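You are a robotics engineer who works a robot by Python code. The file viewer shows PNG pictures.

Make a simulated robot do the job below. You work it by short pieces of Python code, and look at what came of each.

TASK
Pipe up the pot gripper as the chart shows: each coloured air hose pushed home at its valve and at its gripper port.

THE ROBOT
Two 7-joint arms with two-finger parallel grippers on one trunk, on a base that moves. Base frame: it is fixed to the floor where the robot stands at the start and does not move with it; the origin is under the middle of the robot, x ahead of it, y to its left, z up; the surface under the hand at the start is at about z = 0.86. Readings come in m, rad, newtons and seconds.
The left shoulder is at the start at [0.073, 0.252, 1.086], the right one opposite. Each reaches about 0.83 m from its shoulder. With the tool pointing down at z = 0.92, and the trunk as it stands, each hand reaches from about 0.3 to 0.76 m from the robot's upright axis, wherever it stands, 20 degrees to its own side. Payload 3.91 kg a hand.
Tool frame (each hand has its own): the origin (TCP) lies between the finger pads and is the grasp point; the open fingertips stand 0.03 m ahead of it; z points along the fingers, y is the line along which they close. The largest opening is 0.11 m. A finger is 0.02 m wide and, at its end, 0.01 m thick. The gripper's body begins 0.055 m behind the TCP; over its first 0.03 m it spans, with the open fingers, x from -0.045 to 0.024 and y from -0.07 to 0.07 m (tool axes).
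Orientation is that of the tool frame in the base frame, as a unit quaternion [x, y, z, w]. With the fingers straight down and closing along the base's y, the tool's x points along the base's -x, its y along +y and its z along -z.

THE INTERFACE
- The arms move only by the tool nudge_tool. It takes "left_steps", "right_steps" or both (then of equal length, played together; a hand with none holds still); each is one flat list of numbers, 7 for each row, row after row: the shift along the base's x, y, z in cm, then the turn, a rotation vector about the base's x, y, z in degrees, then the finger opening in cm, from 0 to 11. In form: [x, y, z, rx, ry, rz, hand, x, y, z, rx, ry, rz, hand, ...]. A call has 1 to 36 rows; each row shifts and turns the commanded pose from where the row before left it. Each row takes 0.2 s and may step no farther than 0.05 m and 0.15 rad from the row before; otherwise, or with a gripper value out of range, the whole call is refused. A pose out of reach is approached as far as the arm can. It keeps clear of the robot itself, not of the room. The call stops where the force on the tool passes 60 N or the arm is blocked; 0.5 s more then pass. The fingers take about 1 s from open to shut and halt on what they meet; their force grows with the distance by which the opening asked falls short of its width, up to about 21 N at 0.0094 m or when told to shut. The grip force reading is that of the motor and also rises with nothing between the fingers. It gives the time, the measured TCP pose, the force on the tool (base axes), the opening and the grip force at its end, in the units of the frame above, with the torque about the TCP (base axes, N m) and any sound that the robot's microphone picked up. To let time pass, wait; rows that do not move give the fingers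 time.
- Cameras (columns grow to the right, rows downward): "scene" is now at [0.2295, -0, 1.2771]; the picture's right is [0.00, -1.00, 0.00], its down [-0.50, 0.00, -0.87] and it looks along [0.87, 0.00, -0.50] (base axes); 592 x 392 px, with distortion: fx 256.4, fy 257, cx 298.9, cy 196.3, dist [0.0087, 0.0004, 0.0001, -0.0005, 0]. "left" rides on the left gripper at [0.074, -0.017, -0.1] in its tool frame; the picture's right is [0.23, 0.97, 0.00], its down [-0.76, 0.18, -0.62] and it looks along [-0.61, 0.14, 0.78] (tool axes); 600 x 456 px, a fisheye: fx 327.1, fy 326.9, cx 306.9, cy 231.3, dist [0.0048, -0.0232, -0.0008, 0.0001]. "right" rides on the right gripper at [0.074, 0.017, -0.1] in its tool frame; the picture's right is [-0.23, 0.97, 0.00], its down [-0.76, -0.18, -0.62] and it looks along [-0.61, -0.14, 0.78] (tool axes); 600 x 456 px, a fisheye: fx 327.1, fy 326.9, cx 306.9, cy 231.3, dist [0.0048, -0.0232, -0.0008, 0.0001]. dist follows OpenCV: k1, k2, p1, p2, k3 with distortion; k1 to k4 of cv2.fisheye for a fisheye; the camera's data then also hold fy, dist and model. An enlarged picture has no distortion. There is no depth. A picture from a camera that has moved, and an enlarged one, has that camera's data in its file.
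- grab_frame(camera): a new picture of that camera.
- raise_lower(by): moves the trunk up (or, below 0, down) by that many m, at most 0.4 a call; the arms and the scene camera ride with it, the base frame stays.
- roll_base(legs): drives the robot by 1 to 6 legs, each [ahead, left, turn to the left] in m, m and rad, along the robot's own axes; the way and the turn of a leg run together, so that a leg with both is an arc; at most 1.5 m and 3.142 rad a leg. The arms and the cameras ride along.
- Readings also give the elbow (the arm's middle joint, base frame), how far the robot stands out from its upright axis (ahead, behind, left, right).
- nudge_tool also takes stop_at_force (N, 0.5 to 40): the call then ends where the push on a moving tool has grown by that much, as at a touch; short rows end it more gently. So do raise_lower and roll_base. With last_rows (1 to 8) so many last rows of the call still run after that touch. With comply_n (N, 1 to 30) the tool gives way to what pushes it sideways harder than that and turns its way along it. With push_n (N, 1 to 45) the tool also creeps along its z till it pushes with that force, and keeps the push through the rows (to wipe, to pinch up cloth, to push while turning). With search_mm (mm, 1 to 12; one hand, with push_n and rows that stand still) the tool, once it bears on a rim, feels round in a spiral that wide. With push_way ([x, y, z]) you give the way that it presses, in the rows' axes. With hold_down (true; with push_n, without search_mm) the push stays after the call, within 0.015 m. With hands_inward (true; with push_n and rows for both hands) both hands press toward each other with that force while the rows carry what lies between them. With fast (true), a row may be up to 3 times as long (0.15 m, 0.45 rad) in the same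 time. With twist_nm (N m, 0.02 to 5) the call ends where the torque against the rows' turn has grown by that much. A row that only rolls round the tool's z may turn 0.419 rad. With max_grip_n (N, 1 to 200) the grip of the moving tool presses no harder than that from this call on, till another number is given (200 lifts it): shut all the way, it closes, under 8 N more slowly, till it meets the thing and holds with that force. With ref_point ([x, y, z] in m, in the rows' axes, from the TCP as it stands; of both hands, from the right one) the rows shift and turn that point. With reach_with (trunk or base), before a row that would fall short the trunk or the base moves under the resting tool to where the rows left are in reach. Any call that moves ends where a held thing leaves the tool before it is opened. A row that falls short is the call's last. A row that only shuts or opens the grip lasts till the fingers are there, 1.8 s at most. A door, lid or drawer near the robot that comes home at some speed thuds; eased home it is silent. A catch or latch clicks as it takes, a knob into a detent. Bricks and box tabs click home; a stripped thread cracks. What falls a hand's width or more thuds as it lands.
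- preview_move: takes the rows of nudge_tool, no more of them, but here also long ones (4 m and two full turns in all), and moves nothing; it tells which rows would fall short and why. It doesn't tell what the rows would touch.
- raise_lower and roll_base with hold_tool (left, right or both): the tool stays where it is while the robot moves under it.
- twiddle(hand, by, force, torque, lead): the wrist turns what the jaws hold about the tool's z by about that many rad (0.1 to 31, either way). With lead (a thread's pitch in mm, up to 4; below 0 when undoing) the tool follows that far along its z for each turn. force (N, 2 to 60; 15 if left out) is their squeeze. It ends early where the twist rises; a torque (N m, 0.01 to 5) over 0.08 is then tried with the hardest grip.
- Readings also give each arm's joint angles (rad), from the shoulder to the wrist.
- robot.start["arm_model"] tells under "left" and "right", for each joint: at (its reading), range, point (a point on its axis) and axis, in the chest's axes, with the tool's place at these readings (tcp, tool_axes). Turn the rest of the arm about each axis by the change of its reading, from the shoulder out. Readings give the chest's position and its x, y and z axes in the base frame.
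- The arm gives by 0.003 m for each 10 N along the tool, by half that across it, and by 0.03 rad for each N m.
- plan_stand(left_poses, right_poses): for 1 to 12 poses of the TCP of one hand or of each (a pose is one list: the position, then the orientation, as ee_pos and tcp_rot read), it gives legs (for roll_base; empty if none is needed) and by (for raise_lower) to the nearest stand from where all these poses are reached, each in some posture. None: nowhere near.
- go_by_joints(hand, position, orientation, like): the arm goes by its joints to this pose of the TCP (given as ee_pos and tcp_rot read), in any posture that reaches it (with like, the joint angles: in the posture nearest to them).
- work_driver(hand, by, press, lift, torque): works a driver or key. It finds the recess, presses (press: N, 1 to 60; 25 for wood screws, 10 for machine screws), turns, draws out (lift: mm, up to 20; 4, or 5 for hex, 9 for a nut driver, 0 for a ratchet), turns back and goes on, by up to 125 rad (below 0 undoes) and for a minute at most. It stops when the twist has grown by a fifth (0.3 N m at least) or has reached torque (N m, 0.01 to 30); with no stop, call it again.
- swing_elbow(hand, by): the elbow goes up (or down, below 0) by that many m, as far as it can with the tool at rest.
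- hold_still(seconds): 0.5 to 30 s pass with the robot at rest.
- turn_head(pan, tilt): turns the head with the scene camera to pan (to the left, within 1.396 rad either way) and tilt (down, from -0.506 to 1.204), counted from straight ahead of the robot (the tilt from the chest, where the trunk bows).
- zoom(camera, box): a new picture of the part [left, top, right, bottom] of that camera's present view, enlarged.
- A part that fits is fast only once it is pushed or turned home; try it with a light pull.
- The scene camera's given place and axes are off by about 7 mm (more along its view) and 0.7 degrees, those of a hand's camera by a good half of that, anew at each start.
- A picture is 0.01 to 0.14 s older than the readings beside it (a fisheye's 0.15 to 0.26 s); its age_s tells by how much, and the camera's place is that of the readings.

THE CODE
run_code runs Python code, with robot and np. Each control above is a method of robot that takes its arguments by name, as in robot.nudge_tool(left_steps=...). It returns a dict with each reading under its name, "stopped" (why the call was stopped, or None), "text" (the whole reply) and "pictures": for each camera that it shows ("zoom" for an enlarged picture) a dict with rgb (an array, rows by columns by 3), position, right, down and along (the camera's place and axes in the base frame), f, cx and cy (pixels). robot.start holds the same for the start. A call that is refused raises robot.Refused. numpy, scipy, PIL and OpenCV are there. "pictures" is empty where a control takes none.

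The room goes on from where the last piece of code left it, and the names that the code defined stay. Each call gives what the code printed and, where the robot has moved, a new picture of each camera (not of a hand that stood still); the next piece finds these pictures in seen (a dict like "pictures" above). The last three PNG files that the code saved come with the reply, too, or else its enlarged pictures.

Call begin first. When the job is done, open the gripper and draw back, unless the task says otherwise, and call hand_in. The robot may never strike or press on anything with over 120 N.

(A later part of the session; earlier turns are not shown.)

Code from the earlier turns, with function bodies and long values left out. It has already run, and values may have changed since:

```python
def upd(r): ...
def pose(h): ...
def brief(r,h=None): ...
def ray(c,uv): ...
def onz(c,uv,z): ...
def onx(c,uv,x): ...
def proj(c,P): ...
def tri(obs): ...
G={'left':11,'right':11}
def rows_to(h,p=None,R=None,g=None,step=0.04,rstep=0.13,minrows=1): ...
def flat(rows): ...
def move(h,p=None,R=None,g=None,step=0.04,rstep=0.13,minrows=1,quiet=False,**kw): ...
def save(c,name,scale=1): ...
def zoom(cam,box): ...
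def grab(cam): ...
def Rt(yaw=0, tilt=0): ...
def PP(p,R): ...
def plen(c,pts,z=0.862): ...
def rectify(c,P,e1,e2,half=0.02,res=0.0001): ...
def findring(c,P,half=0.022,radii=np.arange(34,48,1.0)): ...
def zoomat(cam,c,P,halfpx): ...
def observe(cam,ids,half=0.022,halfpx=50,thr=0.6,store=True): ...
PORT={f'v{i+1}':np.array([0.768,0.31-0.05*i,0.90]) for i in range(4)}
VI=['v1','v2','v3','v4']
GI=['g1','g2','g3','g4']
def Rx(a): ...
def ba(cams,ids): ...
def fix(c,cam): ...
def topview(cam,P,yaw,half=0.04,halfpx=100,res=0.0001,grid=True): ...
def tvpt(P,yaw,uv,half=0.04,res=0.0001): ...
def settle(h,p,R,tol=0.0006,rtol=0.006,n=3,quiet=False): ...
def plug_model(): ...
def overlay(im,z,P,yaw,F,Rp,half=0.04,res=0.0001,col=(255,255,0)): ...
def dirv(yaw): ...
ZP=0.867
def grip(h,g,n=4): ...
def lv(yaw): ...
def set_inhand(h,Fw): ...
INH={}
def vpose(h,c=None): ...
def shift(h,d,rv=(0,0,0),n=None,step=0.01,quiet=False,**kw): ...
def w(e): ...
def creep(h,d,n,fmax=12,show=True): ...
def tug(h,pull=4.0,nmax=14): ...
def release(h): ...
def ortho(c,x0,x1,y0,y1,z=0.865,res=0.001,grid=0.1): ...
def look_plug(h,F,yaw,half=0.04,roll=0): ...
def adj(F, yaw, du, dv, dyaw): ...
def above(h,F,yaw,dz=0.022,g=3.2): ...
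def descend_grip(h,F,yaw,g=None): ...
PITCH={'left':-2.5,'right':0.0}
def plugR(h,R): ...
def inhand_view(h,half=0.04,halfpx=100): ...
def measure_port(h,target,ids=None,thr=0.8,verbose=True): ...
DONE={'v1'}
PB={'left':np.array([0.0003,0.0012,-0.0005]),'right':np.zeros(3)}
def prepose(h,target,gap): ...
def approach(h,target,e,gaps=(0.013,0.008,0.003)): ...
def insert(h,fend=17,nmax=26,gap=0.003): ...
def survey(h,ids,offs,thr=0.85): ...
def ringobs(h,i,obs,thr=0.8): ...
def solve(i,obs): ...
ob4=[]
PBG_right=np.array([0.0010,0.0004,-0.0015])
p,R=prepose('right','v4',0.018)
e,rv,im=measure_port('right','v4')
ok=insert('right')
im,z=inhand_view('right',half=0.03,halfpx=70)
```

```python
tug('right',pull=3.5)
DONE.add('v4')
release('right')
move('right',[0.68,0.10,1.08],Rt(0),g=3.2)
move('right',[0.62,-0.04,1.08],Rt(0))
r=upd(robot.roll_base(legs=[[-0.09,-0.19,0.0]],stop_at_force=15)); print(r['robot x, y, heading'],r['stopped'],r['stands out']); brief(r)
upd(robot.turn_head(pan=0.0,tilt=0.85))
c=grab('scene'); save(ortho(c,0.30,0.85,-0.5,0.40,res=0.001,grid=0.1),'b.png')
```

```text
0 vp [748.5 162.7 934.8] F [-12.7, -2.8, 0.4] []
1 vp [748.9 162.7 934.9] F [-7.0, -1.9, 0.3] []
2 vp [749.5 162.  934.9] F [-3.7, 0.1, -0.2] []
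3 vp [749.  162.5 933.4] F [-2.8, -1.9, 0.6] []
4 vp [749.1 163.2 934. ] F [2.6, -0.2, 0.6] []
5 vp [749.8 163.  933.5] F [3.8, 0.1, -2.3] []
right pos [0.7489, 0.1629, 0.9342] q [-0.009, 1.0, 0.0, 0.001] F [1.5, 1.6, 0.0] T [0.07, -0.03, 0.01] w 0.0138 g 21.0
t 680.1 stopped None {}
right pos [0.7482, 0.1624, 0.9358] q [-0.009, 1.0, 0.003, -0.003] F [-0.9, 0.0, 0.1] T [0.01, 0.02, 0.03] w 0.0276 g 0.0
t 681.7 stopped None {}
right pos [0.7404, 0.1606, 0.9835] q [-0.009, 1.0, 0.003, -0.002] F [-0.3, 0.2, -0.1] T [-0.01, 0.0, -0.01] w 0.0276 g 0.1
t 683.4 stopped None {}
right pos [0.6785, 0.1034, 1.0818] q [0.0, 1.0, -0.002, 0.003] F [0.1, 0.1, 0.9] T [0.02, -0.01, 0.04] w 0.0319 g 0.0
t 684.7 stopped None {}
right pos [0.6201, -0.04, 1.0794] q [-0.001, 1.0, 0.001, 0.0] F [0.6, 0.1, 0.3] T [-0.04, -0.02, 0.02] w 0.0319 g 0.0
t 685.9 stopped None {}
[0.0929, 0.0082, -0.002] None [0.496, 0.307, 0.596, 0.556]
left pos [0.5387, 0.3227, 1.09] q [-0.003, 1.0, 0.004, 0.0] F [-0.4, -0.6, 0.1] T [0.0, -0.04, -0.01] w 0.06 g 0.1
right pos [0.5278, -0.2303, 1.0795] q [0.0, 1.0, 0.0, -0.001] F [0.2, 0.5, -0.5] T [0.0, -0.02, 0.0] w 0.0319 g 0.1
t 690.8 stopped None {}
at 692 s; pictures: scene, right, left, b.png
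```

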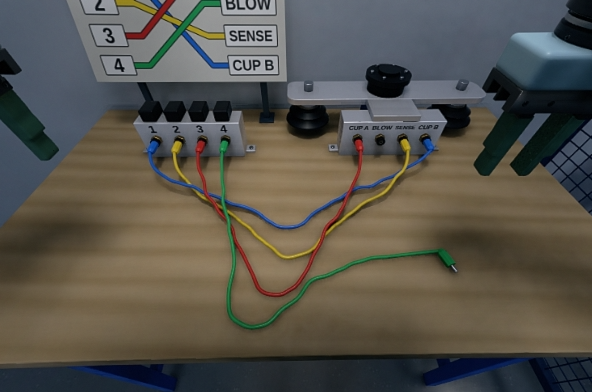

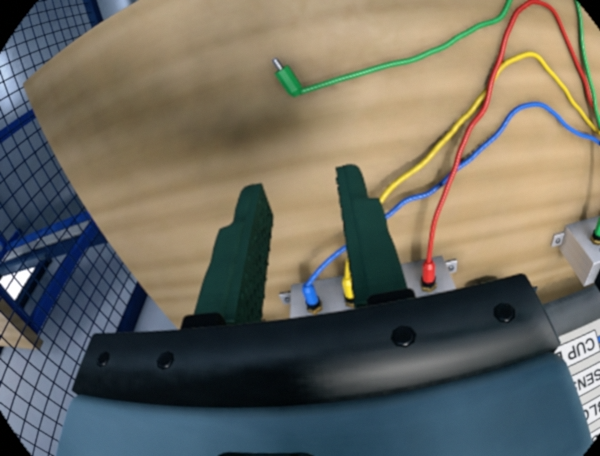

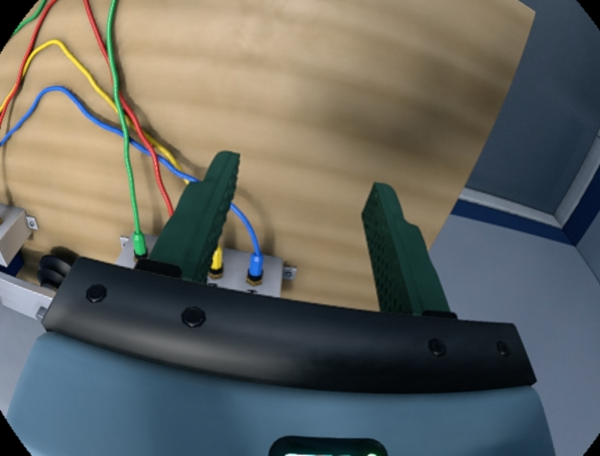

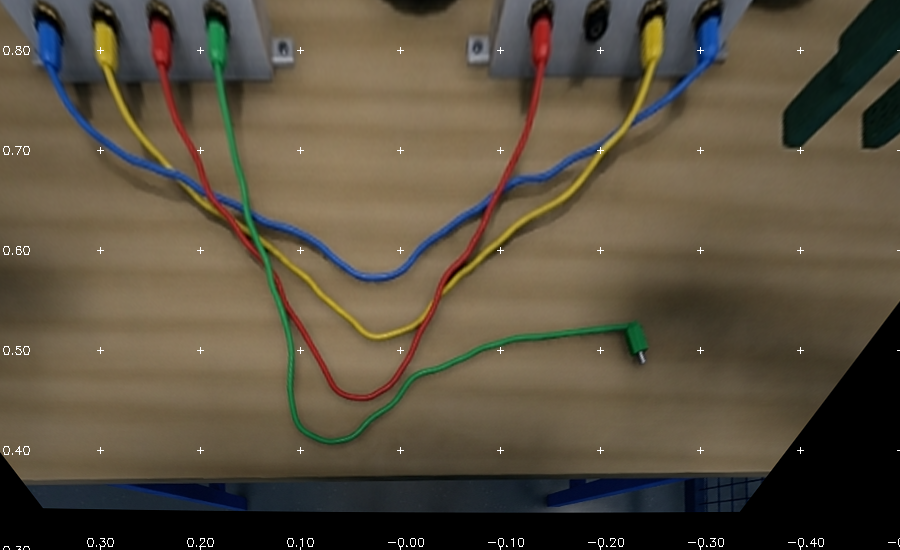

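```python
c=fix(seen['right'],'right'); A=onz(c,(282,70),ZP); B=onz(c,(297,94),ZP); print(A,B)
yaw=np.degrees(np.arctan2(*(A-B)[[1,0]])); F=A.copy(); print(yaw)
rows=rows_to('right',[0.515,-0.235,0.99],Rt(-80)); t=robot.preview_move(right_steps=flat(rows+[[0,0,-0.5,0,0,(yaw+80)/12,3]]*12+[[0,0,-2,0,0,0,3]]*2))['text']; print(t)
if 'short' not in t:
    move('right',[0.515,-0.235,0.99],Rt(-80),g=3.0)
    gp=above('right',F,yaw,dz=0.03,g=3.0)
    save(look_plug('right',F,yaw),'a.png')
```

```text
[ 0.50266651 -0.24543786  0.867     ] [ 0.52939675 -0.23769919  0.867     ]
-163.85374290860065
every row is in reach
right pos [0.5143, -0.2347, 0.9903] q [0.644, 0.765, -0.001, 0.001] F [0.3, -0.7, 0.3] T [-0.01, -0.03, -0.01] w 0.0299 g 0.0
t 694.8 stopped None {}
above err mm [0.4 1.  0.2] rot [ 0.2  0.1 -0.3]
at 698 s; pictures: scene, right, a.png
```

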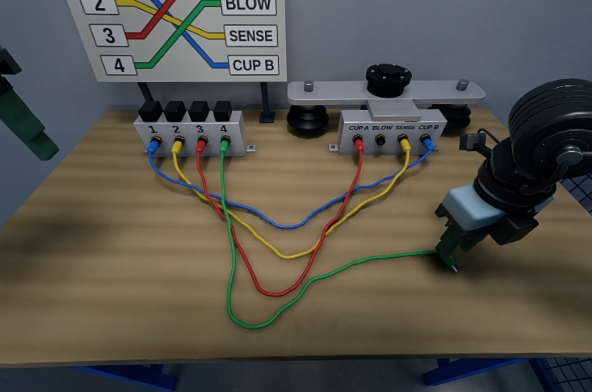

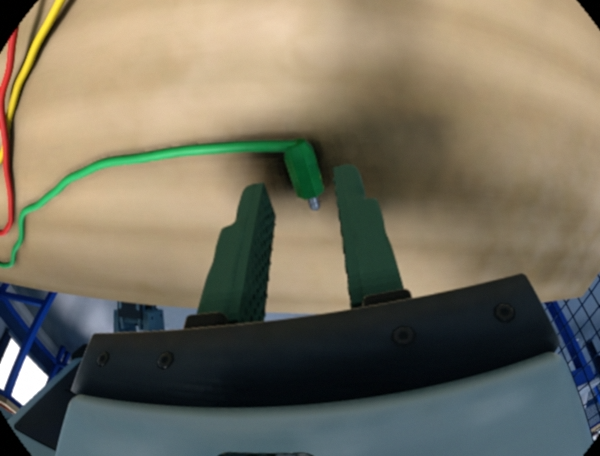

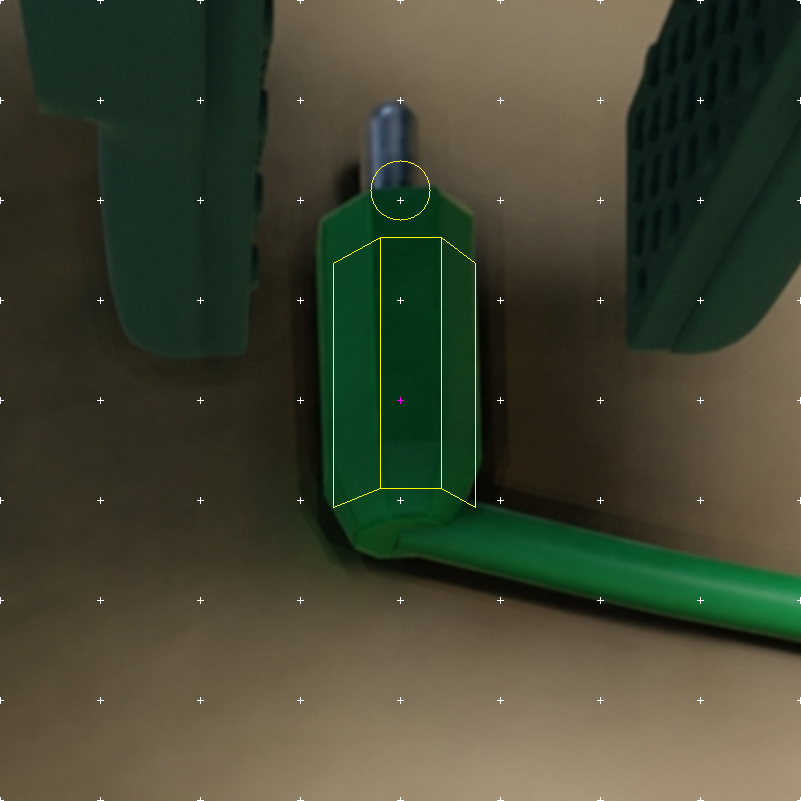

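```python
F,yaw=adj(F,yaw,-7,-49,1.6)
descend_grip('right',F,yaw)
shift('right',[0,0,0.03],step=0.008)
upd(robot.hold_still(seconds=0.5))
PITCH['right']=0
im,z=inhand_view('right'); save(im,'a.png')
```

```text
right pos [0.5122, -0.242, 0.8925] q [0.988, 0.154, 0.0, 0.001] F [-1.0, -0.1, 0.6] T [-0.03, 0.0, -0.02] w 0.0299 g 0.1
t 700.4 stopped None {}
right pos [0.5122, -0.242, 0.8927] q [0.988, 0.154, 0.0, 0.001] F [0.5, -0.4, 0.2] T [-0.02, -0.05, 0.01] w 0.018 g 0.1
t 701.7 stopped None {}
right pos [0.5122, -0.242, 0.8927] q [0.988, 0.154, 0.0, 0.002] F [0.0, -1.0, -1.5] T [-0.01, 0.0, -0.01] w 0.014 g 21.3
t 702.9 stopped None {}
z reads [0.892  0.8926 0.892  0.8927 0.892  0.8927]
[-0.0137      0.0016      0.02534293]
right pos [0.5114, -0.2408, 0.9235] q [0.988, 0.154, 0.0, 0.001] F [-0.2, 0.7, 0.3] T [-0.01, 0.03, 0.0] w 0.014 g 21.3
t 704.1 stopped None {}
at 705 s; pictures: scene, right, a.png
```

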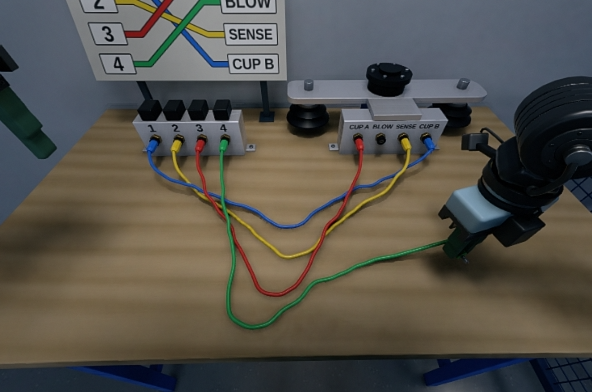

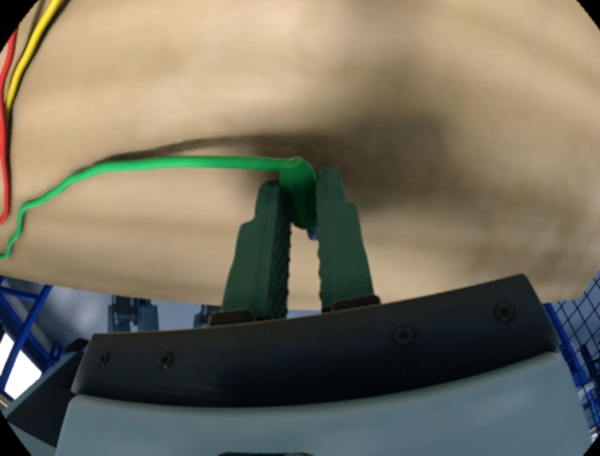

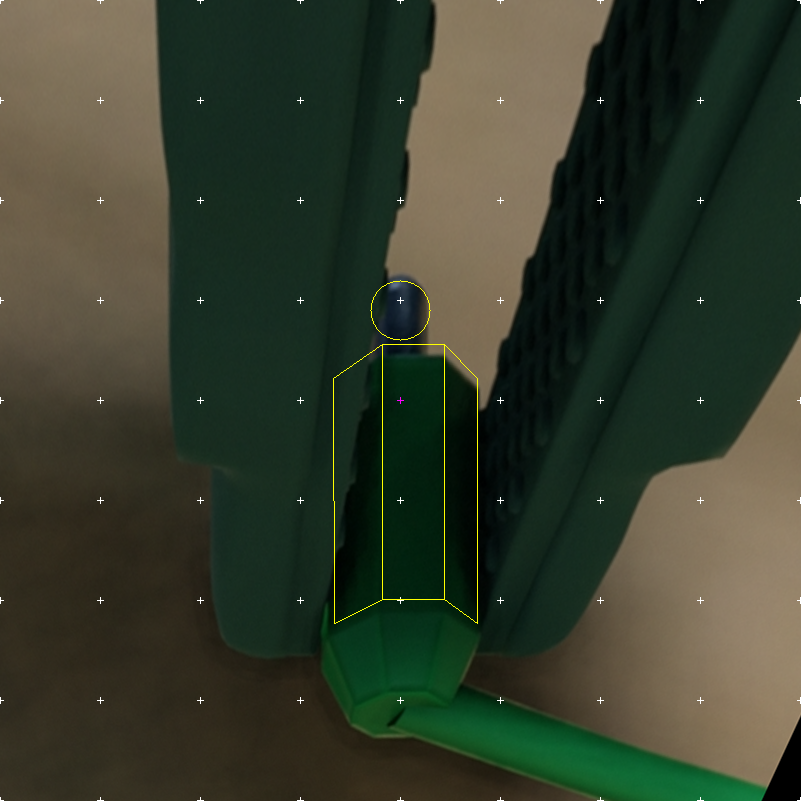

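```python
INH['right']=np.array([-0.0126,0.0016,0.0253]); PB['right']=PBG_right.copy()
move('right',[0.54,-0.23,1.00],Rt(-100),step=0.012,rstep=0.1,stop_at_force=6)
move('right',[0.58,-0.21,1.08],Rt(-45),step=0.012,rstep=0.1,stop_at_force=6)
r=upd(robot.roll_base(legs=[[0.09,0.0,0.0]],stop_at_force=8)); print(r['robot x, y, heading'],r['stopped'],r['stands out']); brief(r)
ob=[]
for p in [[0.715,-0.21,1.03],[0.72,-0.213,0.98],[0.72,-0.168,0.955],[0.722,-0.171,0.943]]:
    r=move('right',p,Rt(1),step=0.012,rstep=0.1,stop_at_force=5,quiet=True)
    if r['stopped']: print(r['stopped']); break
    ringobs('right','g2',ob,thr=0.6)
x=solve('g2',ob)
im,z=inhand_view('right'); save(im,'a.png')
```

```text
right pos [0.5416, -0.2308, 1.0012] q [0.766, 0.642, 0.001, -0.002] F [-0.6, -0.1, 0.0] T [-0.01, 0.0, -0.02] w 0.014 g 21.1
t 708.3 stopped None {}
right pos [0.5793, -0.2108, 1.0787] q [0.382, 0.924, -0.001, 0.0] F [-0.1, 0.5, 0.2] T [0.02, 0.0, -0.01] w 0.014 g 20.8
t 712.3 stopped None {}
[0.1865, 0.0049, -0.008] None [0.541, 0.306, 0.596, 0.528]
left pos [0.6318, 0.3202, 1.0886] q [-0.003, 1.0, 0.003, 0.0] F [0.6, 0.3, -0.7] T [-0.03, 0.03, 0.0] w 0.06 g 0.2
right pos [0.6698, -0.2126, 1.0786] q [0.383, 0.924, -0.001, 0.001] F [-0.2, 0.2, -0.1] T [0.0, -0.01, 0.03] w 0.014 g 21.3
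t 714.8 stopped None {}
g2 [ 0.  -1.5  2. ] 0.92 37 cam [ 0.635 -0.188  1.127]
g2 [ 0.   0.8 -0.3] 0.94 38 cam [ 0.642 -0.192  1.074]
g2 [ 0.  -0.3 -1.2] 0.92 38 cam [ 0.641 -0.147  1.05 ]
g2 [0.  0.1 0.2] 0.88 37 cam [ 0.644 -0.15   1.039]
offset mm [ 1.6 -0.3 -1.9] sd [2.2 0.5 2.7] res [1.3, 1.3, 0.8, 0.3]
at 726 s; pictures: scene, right, left, a.png
```

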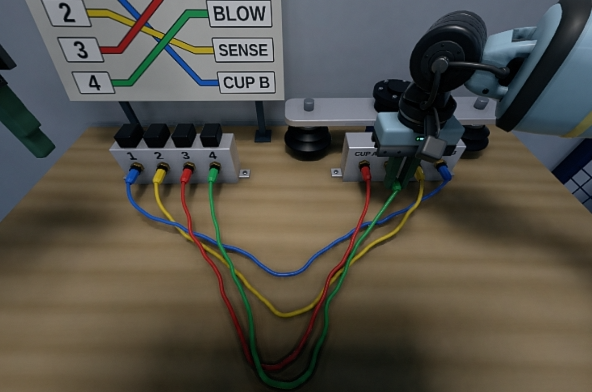

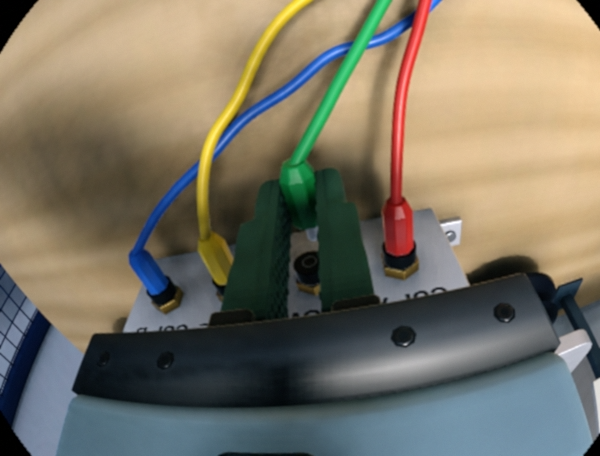

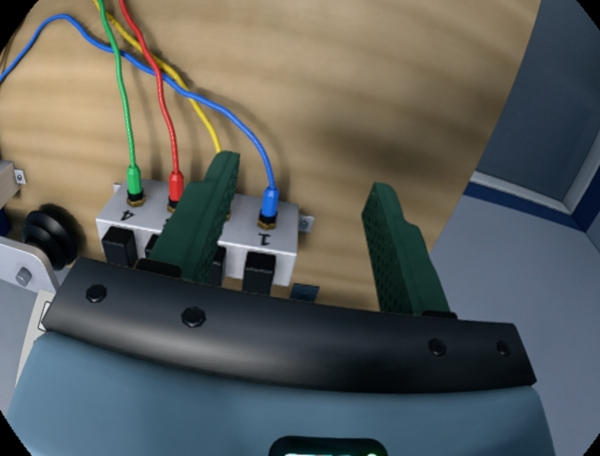

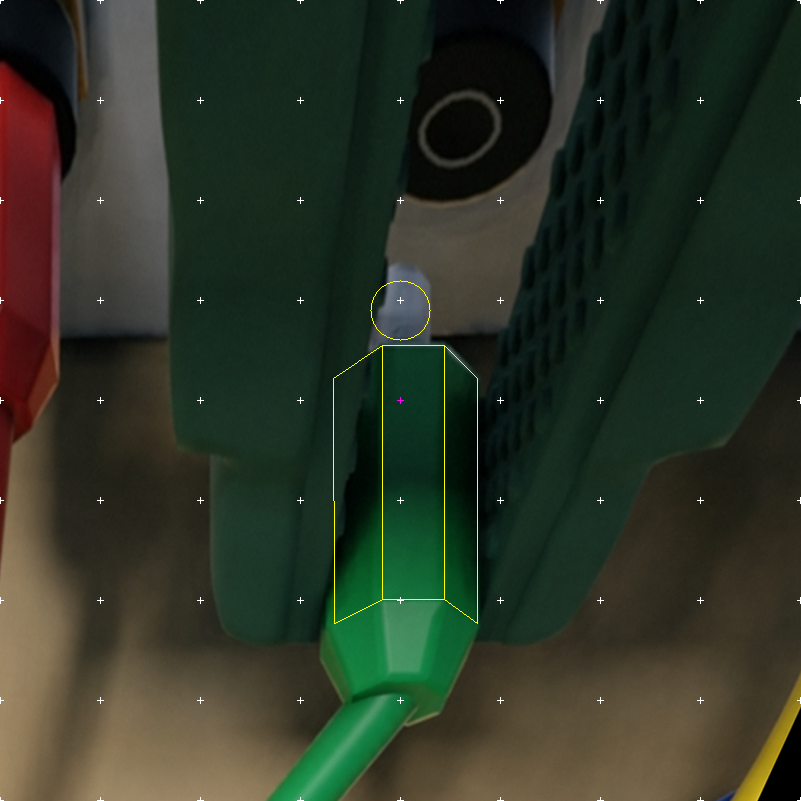

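```python
PB['right']=np.array([0.0012,0.0,-0.0015])
e,rv,im=measure_port('right','g2')
approach('right','g2',e)
print('plug z',(vpose('right')[0][2]-INH['right'][2]).round(4),(pose('right')[0][2]-INH['right'][2]).round(4))
im,z=inhand_view('right',half=0.03,halfpx=70); save(im,'a.png')
```

```text
g2 [0.  0.1 0.2] 0.87 38 | 
port corr mm [ 1.4 -0.2 -1.3] [0. 0. 0.]  tip->port (along,left,up) mm [21.8 -7.4 -7.4] rot err [-0.02 -0.25 -0.31] vpose [ 0.7221 -0.1714  0.9426]
g2 [0.  1.2 0.2] 0.48 38 | 
port corr mm [ 1.5  0.9 -1.4] [0. 0. 0.]  tip->port (along,left,up) mm [13.2  0.3 -0.6] rot err [-0.15 -0.23 -0.22] vpose [ 0.7309 -0.1779  0.9357]
g2 [ 0.   2.  -0.3] 0.58 38 | 
port corr mm [ 1.3  1.8 -1.7] [0. 0. 0.]  tip->port (along,left,up) mm [ 8.3  0.  -1.1] rot err [-0.17 -0.33 -0.32] vpose [ 0.7356 -0.1767  0.9358]
g2 [ 0.   0.  -0.4] 0.17 40 | 
port corr mm [ 1.2  0.  -1.5] [0. 0. 0.]  tip->port (along,left,up) mm [3.8 0.5 0. ] rot err [-0.19 -0.16 -0.3 ] vpose [ 0.74   -0.1789  0.9348]
final est [3.4 0.3 0. ] F [0.0, 0.1, 0.0]
plug z 0.9096 0.9102
at 732 s; pictures: scene, right, a.png
```

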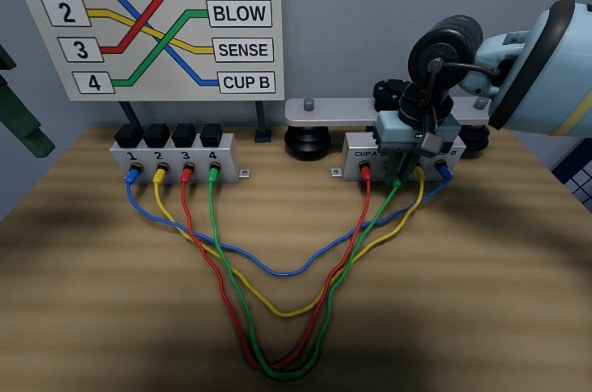

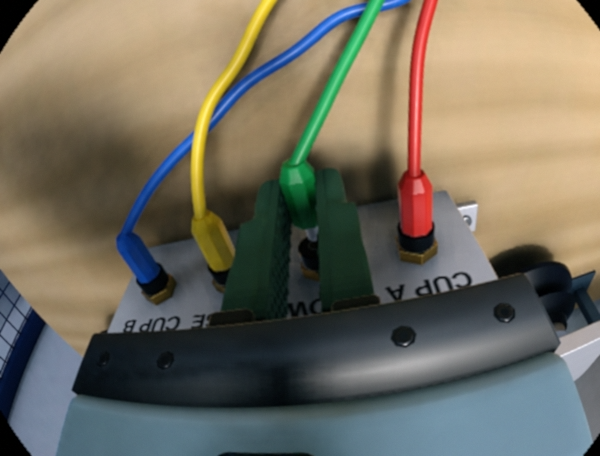

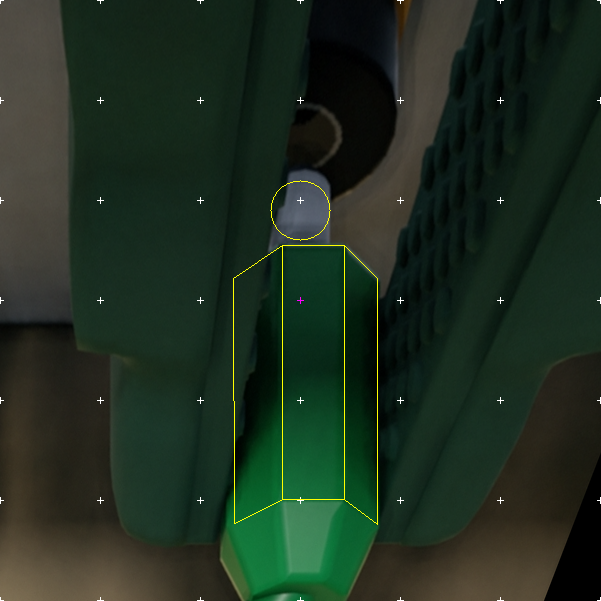

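```python
ok=insert('right'); print(ok)
im,z=inhand_view('right',half=0.03,halfpx=70); save(im,'a.png')
```

```text
0 1.5 vp [ 741.1 -176.8  934.6] F [ 0.1 -0.1 -0.5] T [0.04, 0.02, -0.01] 0.014 []
1 3.0 vp [ 743.7 -177.4  935.7] F [-0.4 -0.3  0.5] T [0.01, 0.01, 0.0] 0.014 []
2 4.5 vp [ 744.4 -178.9  935.5] F [ 0.  -0.6  0.9] T [0.0, -0.01, 0.02] 0.014 []
3 6.0 vp [ 745.  -177.3  934.8] F [-0.8  0.6  0. ] T [0.02, 0.02, 0.0] 0.014 []
4 7.5 vp [ 746.7 -176.7  934.7] F [-1.2  0.1  0.5] T [-0.04, 0.05, 0.0] 0.014 []
5 9.0 vp [ 747.  -177.2  934.7] F [-4.4  0.  -0.3] T [0.02, 0.1, 0.01] 0.014 []
6 10.5 vp [ 751.7 -177.9  934.6] F [-3.8  0.3 -0.4] T [-0.01, 0.08, -0.03] 0.014 []
7 12.0 vp [ 749.8 -177.6  934.9] F [-4.9 -0.2  0.1] T [-0.01, 0.14, -0.01] 0.014 []
8 13.5 vp [ 751.1 -177.   936.3] F [-7.7 -0.4 -2.7] T [-0.05, 0.22, -0.01] 0.014 []
9 14.7 vp [ 751.6 -177.5  935. ] F [-9.3 -1.8  0.2] T [0.0, 0.21, -0.06] 0.014 []
10 15.9 vp [ 752.6 -177.8  935.8] F [-9.9 -0.3 -1.4] T [-0.04, 0.28, -0.06] 0.014 []
11 17.1 vp [ 752.7 -177.4  935.1] F [-12.2  -1.5  -1.7] T [-0.02, 0.32, -0.05] 0.014 []
12 18.3 vp [ 755.9 -177.4  934.3] F [-8.7 -0.6  0.4] T [0.01, 0.22, 0.01] 0.014 ['heard: snap']
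13 19.5 vp [ 756.9 -177.2  936.3] F [-8.5 -0.6 -0.5] T [-0.01, 0.23, 0.01] 0.014 []
14 20.7 vp [ 756.7 -177.2  935.2] F [-11.9  -1.6   0.6] T [-0.06, 0.25, -0.02] 0.014 []
15 21.9 vp [ 756.8 -178.   936.2] F [-12.4   0.4  -1.1] T [-0.02, 0.29, 0.04] 0.014 []
16 23.1 vp [ 757.1 -177.5  934.5] F [-15.7   0.   -2. ] T [0.0, 0.37, 0.01] 0.014 []
True
at 748 s; pictures: scene, right, a.png
```

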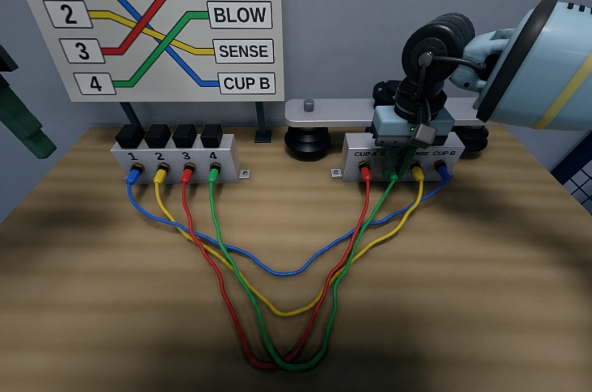

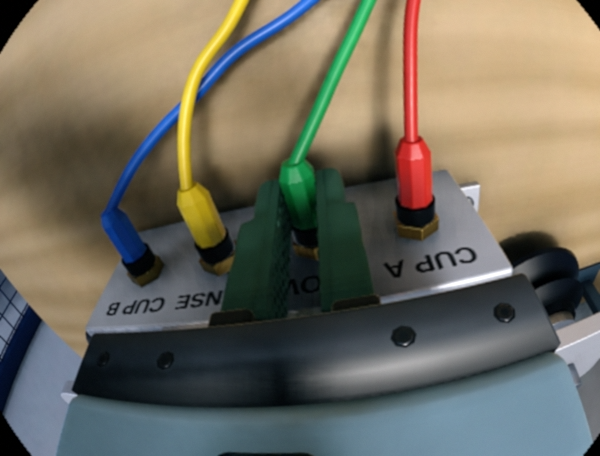

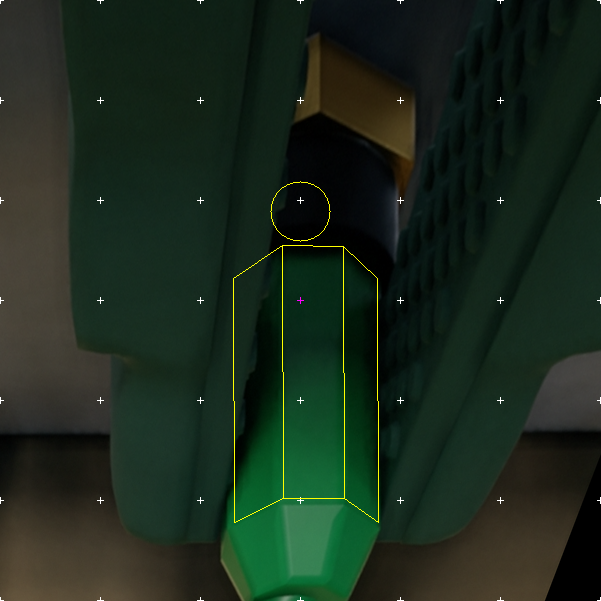

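```python
tug('right',pull=3.5)
DONE.add('g2')
release('right')
move('right',[0.70,-0.20,1.08],Rt(0),g=8)
def inspect(h,p,ids,name):
    rows=rows_to(h,p,Rt(-90)); t=robot.preview_move(**{h+'_steps':flat(rows)})['text']; print(t)
    if 'short' in t: return
    move(h,p,Rt(-90)); upd(robot.hold_still(seconds=0.7))
    c=fix(grab(h),h); m=np.mean([PORT[i] for i in ids],0)
    z=fix(zoomat(h,c,m,135),h)
    save(ortho(z,m[0]-0.06,m[0]+0.04,m[1]-0.105,m[1]+0.105,z=0.91,res=0.0002,grid=0.05),name)
inspect('right',[0.74,-0.25,1.08],GI,'a.png')
move('right',[0.60,-0.28,1.10],Rt(0))
G['left']=8
inspect('left',[0.745,0.19,1.08],VI,'b.png')
move('left',[0.60,0.30,1.10],Rt(0))
```

```text
0 vp [ 757.1 -177.4  934.5] F [-12.1, -0.3, -0.1] []
1 vp [ 757.1 -177.3  936. ] F [-8.2, 1.8, -0.9] []
2 vp [ 756.  -176.9  936. ] F [-1.0, 2.8, -0.6] []
3 vp [ 755.9 -177.   935.9] F [0.4, 3.2, -0.7] []
4 vp [ 754.4 -177.1  934.9] F [2.6, 2.9, -0.5] []
5 vp [ 755.2 -177.1  933.7] F [4.8, 1.8, -0.8] []
right pos [0.7562, -0.179, 0.9345] q [-0.008, 1.0, 0.002, 0.002] F [1.8, -0.5, -1.0] T [-0.01, -0.05, 0.02] w 0.014 g 21.4
t 753.7 stopped None {}
right pos [0.7564, -0.1776, 0.9352] q [-0.008, 1.0, 0.002, 0.002] F [0.2, 0.4, 0.3] T [-0.01, -0.02, 0.04] w 0.0278 g 0.1
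t 754.7 stopped None {}
right pos [0.7492, -0.1773, 0.985] q [-0.008, 1.0, 0.002, 0.002] F [0.1, 0.6, 0.5] T [0.01, -0.03, 0.04] w 0.0278 g 0.0
t 756.4 stopped None {}
right pos [0.6999, -0.2035, 1.0813] q [-0.003, 1.0, 0.0, 0.0] F [0.0, 0.1, 0.5] T [0.03, 0.0, -0.02] w 0.0801 g 0.2
t 757.4 stopped None {}
every row is in reach
right pos [0.7393, -0.2484, 1.0779] q [0.709, 0.705, 0.0, -0.002] F [-0.1, 0.3, 0.5] T [0.02, 0.03, 0.01] w 0.0801 g 0.0
t 760.5 stopped None {}
right pos [0.6007, -0.28, 1.1008] q [-0.002, 1.0, -0.001, 0.001] F [0.0, 0.5, -0.1] T [-0.03, -0.03, 0.0] w 0.0801 g 0.1
t 764.1 stopped None {}
every row is in reach
left pos [0.7458, 0.1902, 1.0805] q [0.709, 0.706, 0.0, -0.001] F [0.3, 0.2, 0.7] T [0.01, -0.01, 0.0] w 0.0798 g 0.1
t 767.2 stopped None {}
left pos [0.5999, 0.3001, 1.0993] q [-0.002, 1.0, 0.003, 0.002] F [-0.2, 0.2, 0.7] T [-0.01, 0.02, 0.01] w 0.0798 g 0.0
t 770.9 stopped None {}
at 771 s; pictures: scene, right, left, a.png, b.png
```

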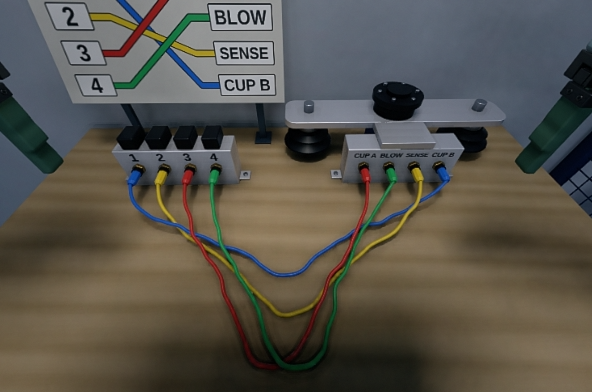

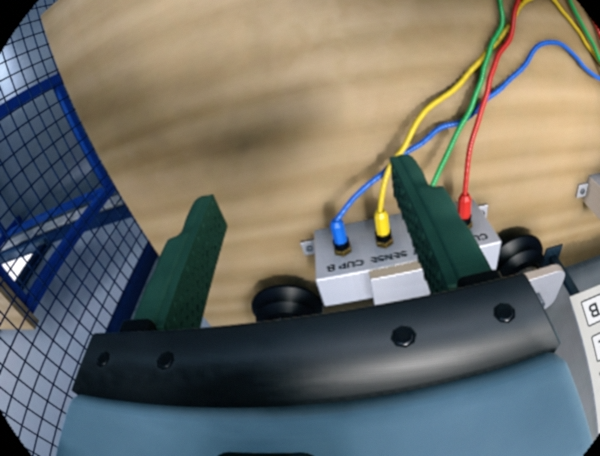

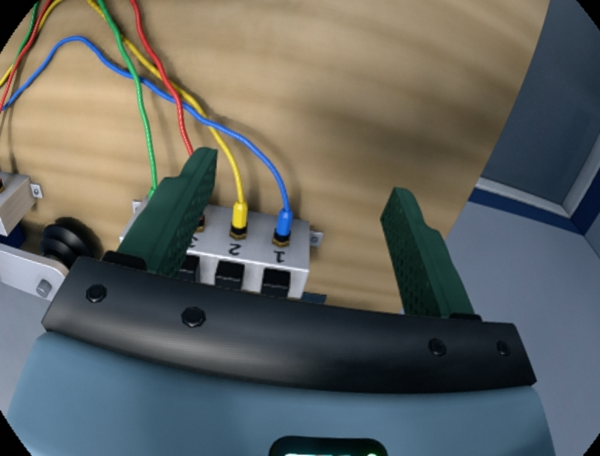

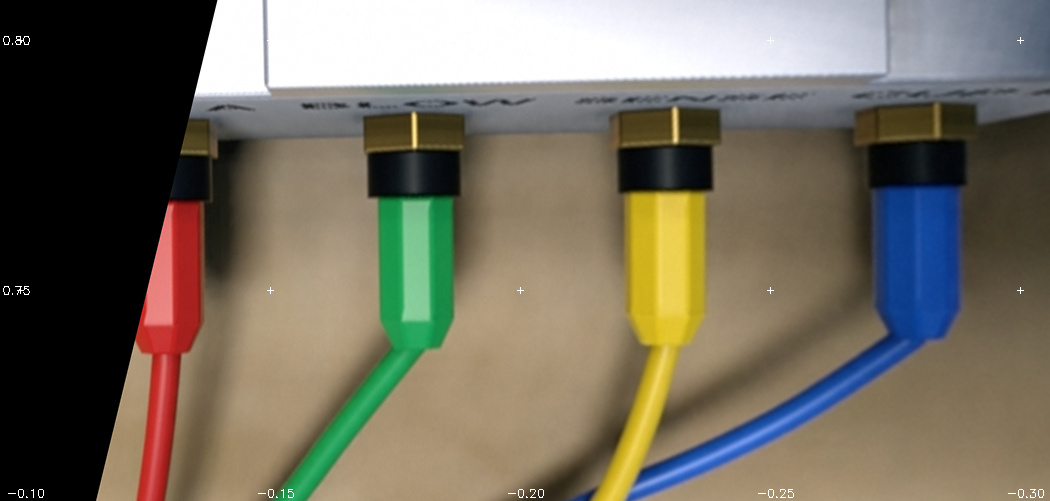

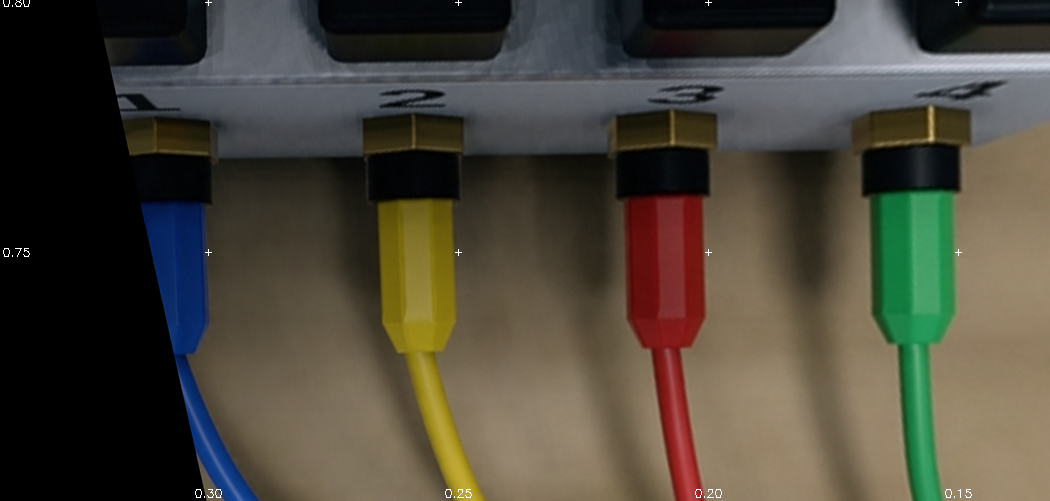

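```python
G['left']=G['right']=11
upd(robot.nudge_tool(left_steps=flat([[0,0,0,0,0,0,11]]*3),right_steps=flat([[0,0,0,0,0,0,11]]*3)))
r=upd(robot.roll_base(legs=[[-0.17,0,0]],stop_at_force=15)); brief(r)
upd(robot.turn_head(pan=0,tilt=0.55))
r=upd(robot.hold_still(seconds=3)); print([l for l in r['text'].split('\n') if 'heard' in l])
z=zoom('scene',[110,35,470,345]); save(z,'a.png',1.8)
z=zoom('scene',[150,165,430,260]); save(z,'b.png',1.8)
```

```text
left pos [0.4294, 0.3027, 1.0992] q [-0.002, 1.0, 0.003, 0.002] F [-0.4, 0.8, -0.6] T [-0.02, -0.02, -0.01] w 0.1097 g 0.0
right pos [0.4312, -0.2782, 1.1003] q [0.0, 1.0, 0.0, -0.002] F [-0.7, -0.1, -0.5] T [0.0, -0.01, 0.0] w 0.11 g 0.0
t 776.0 stopped None {}
[]
at 780 s; pictures: scene, right, left, a.png, b.png
```

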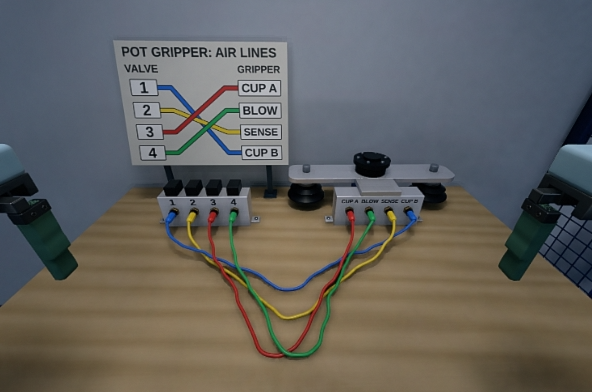

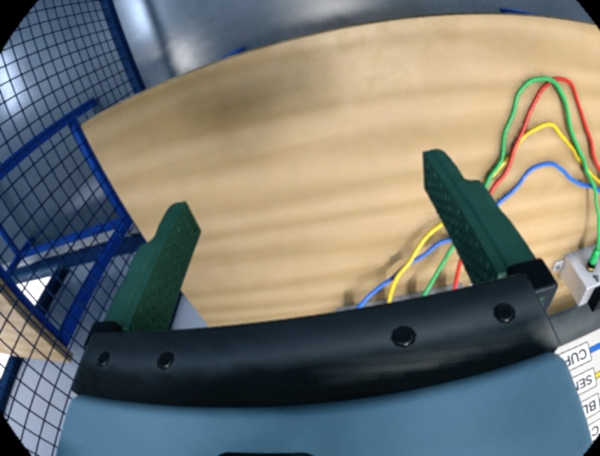

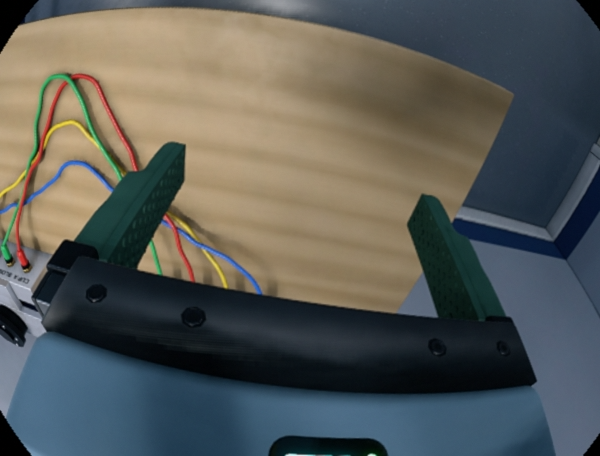

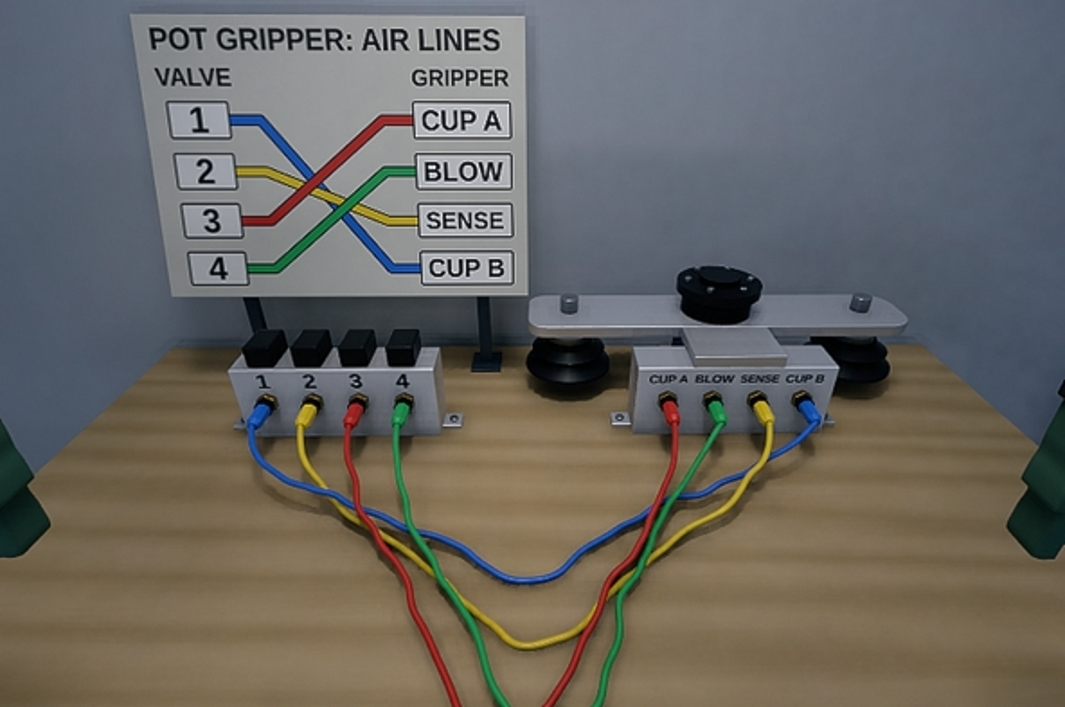

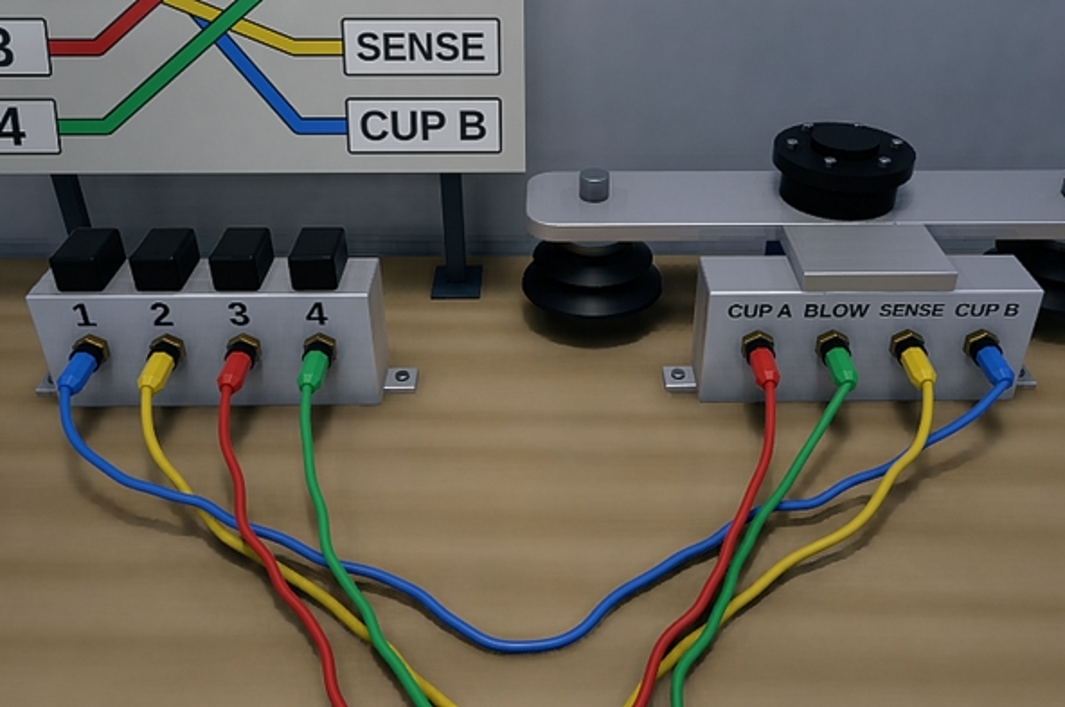

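Request:
hand_in()

```text
Handed in.
```

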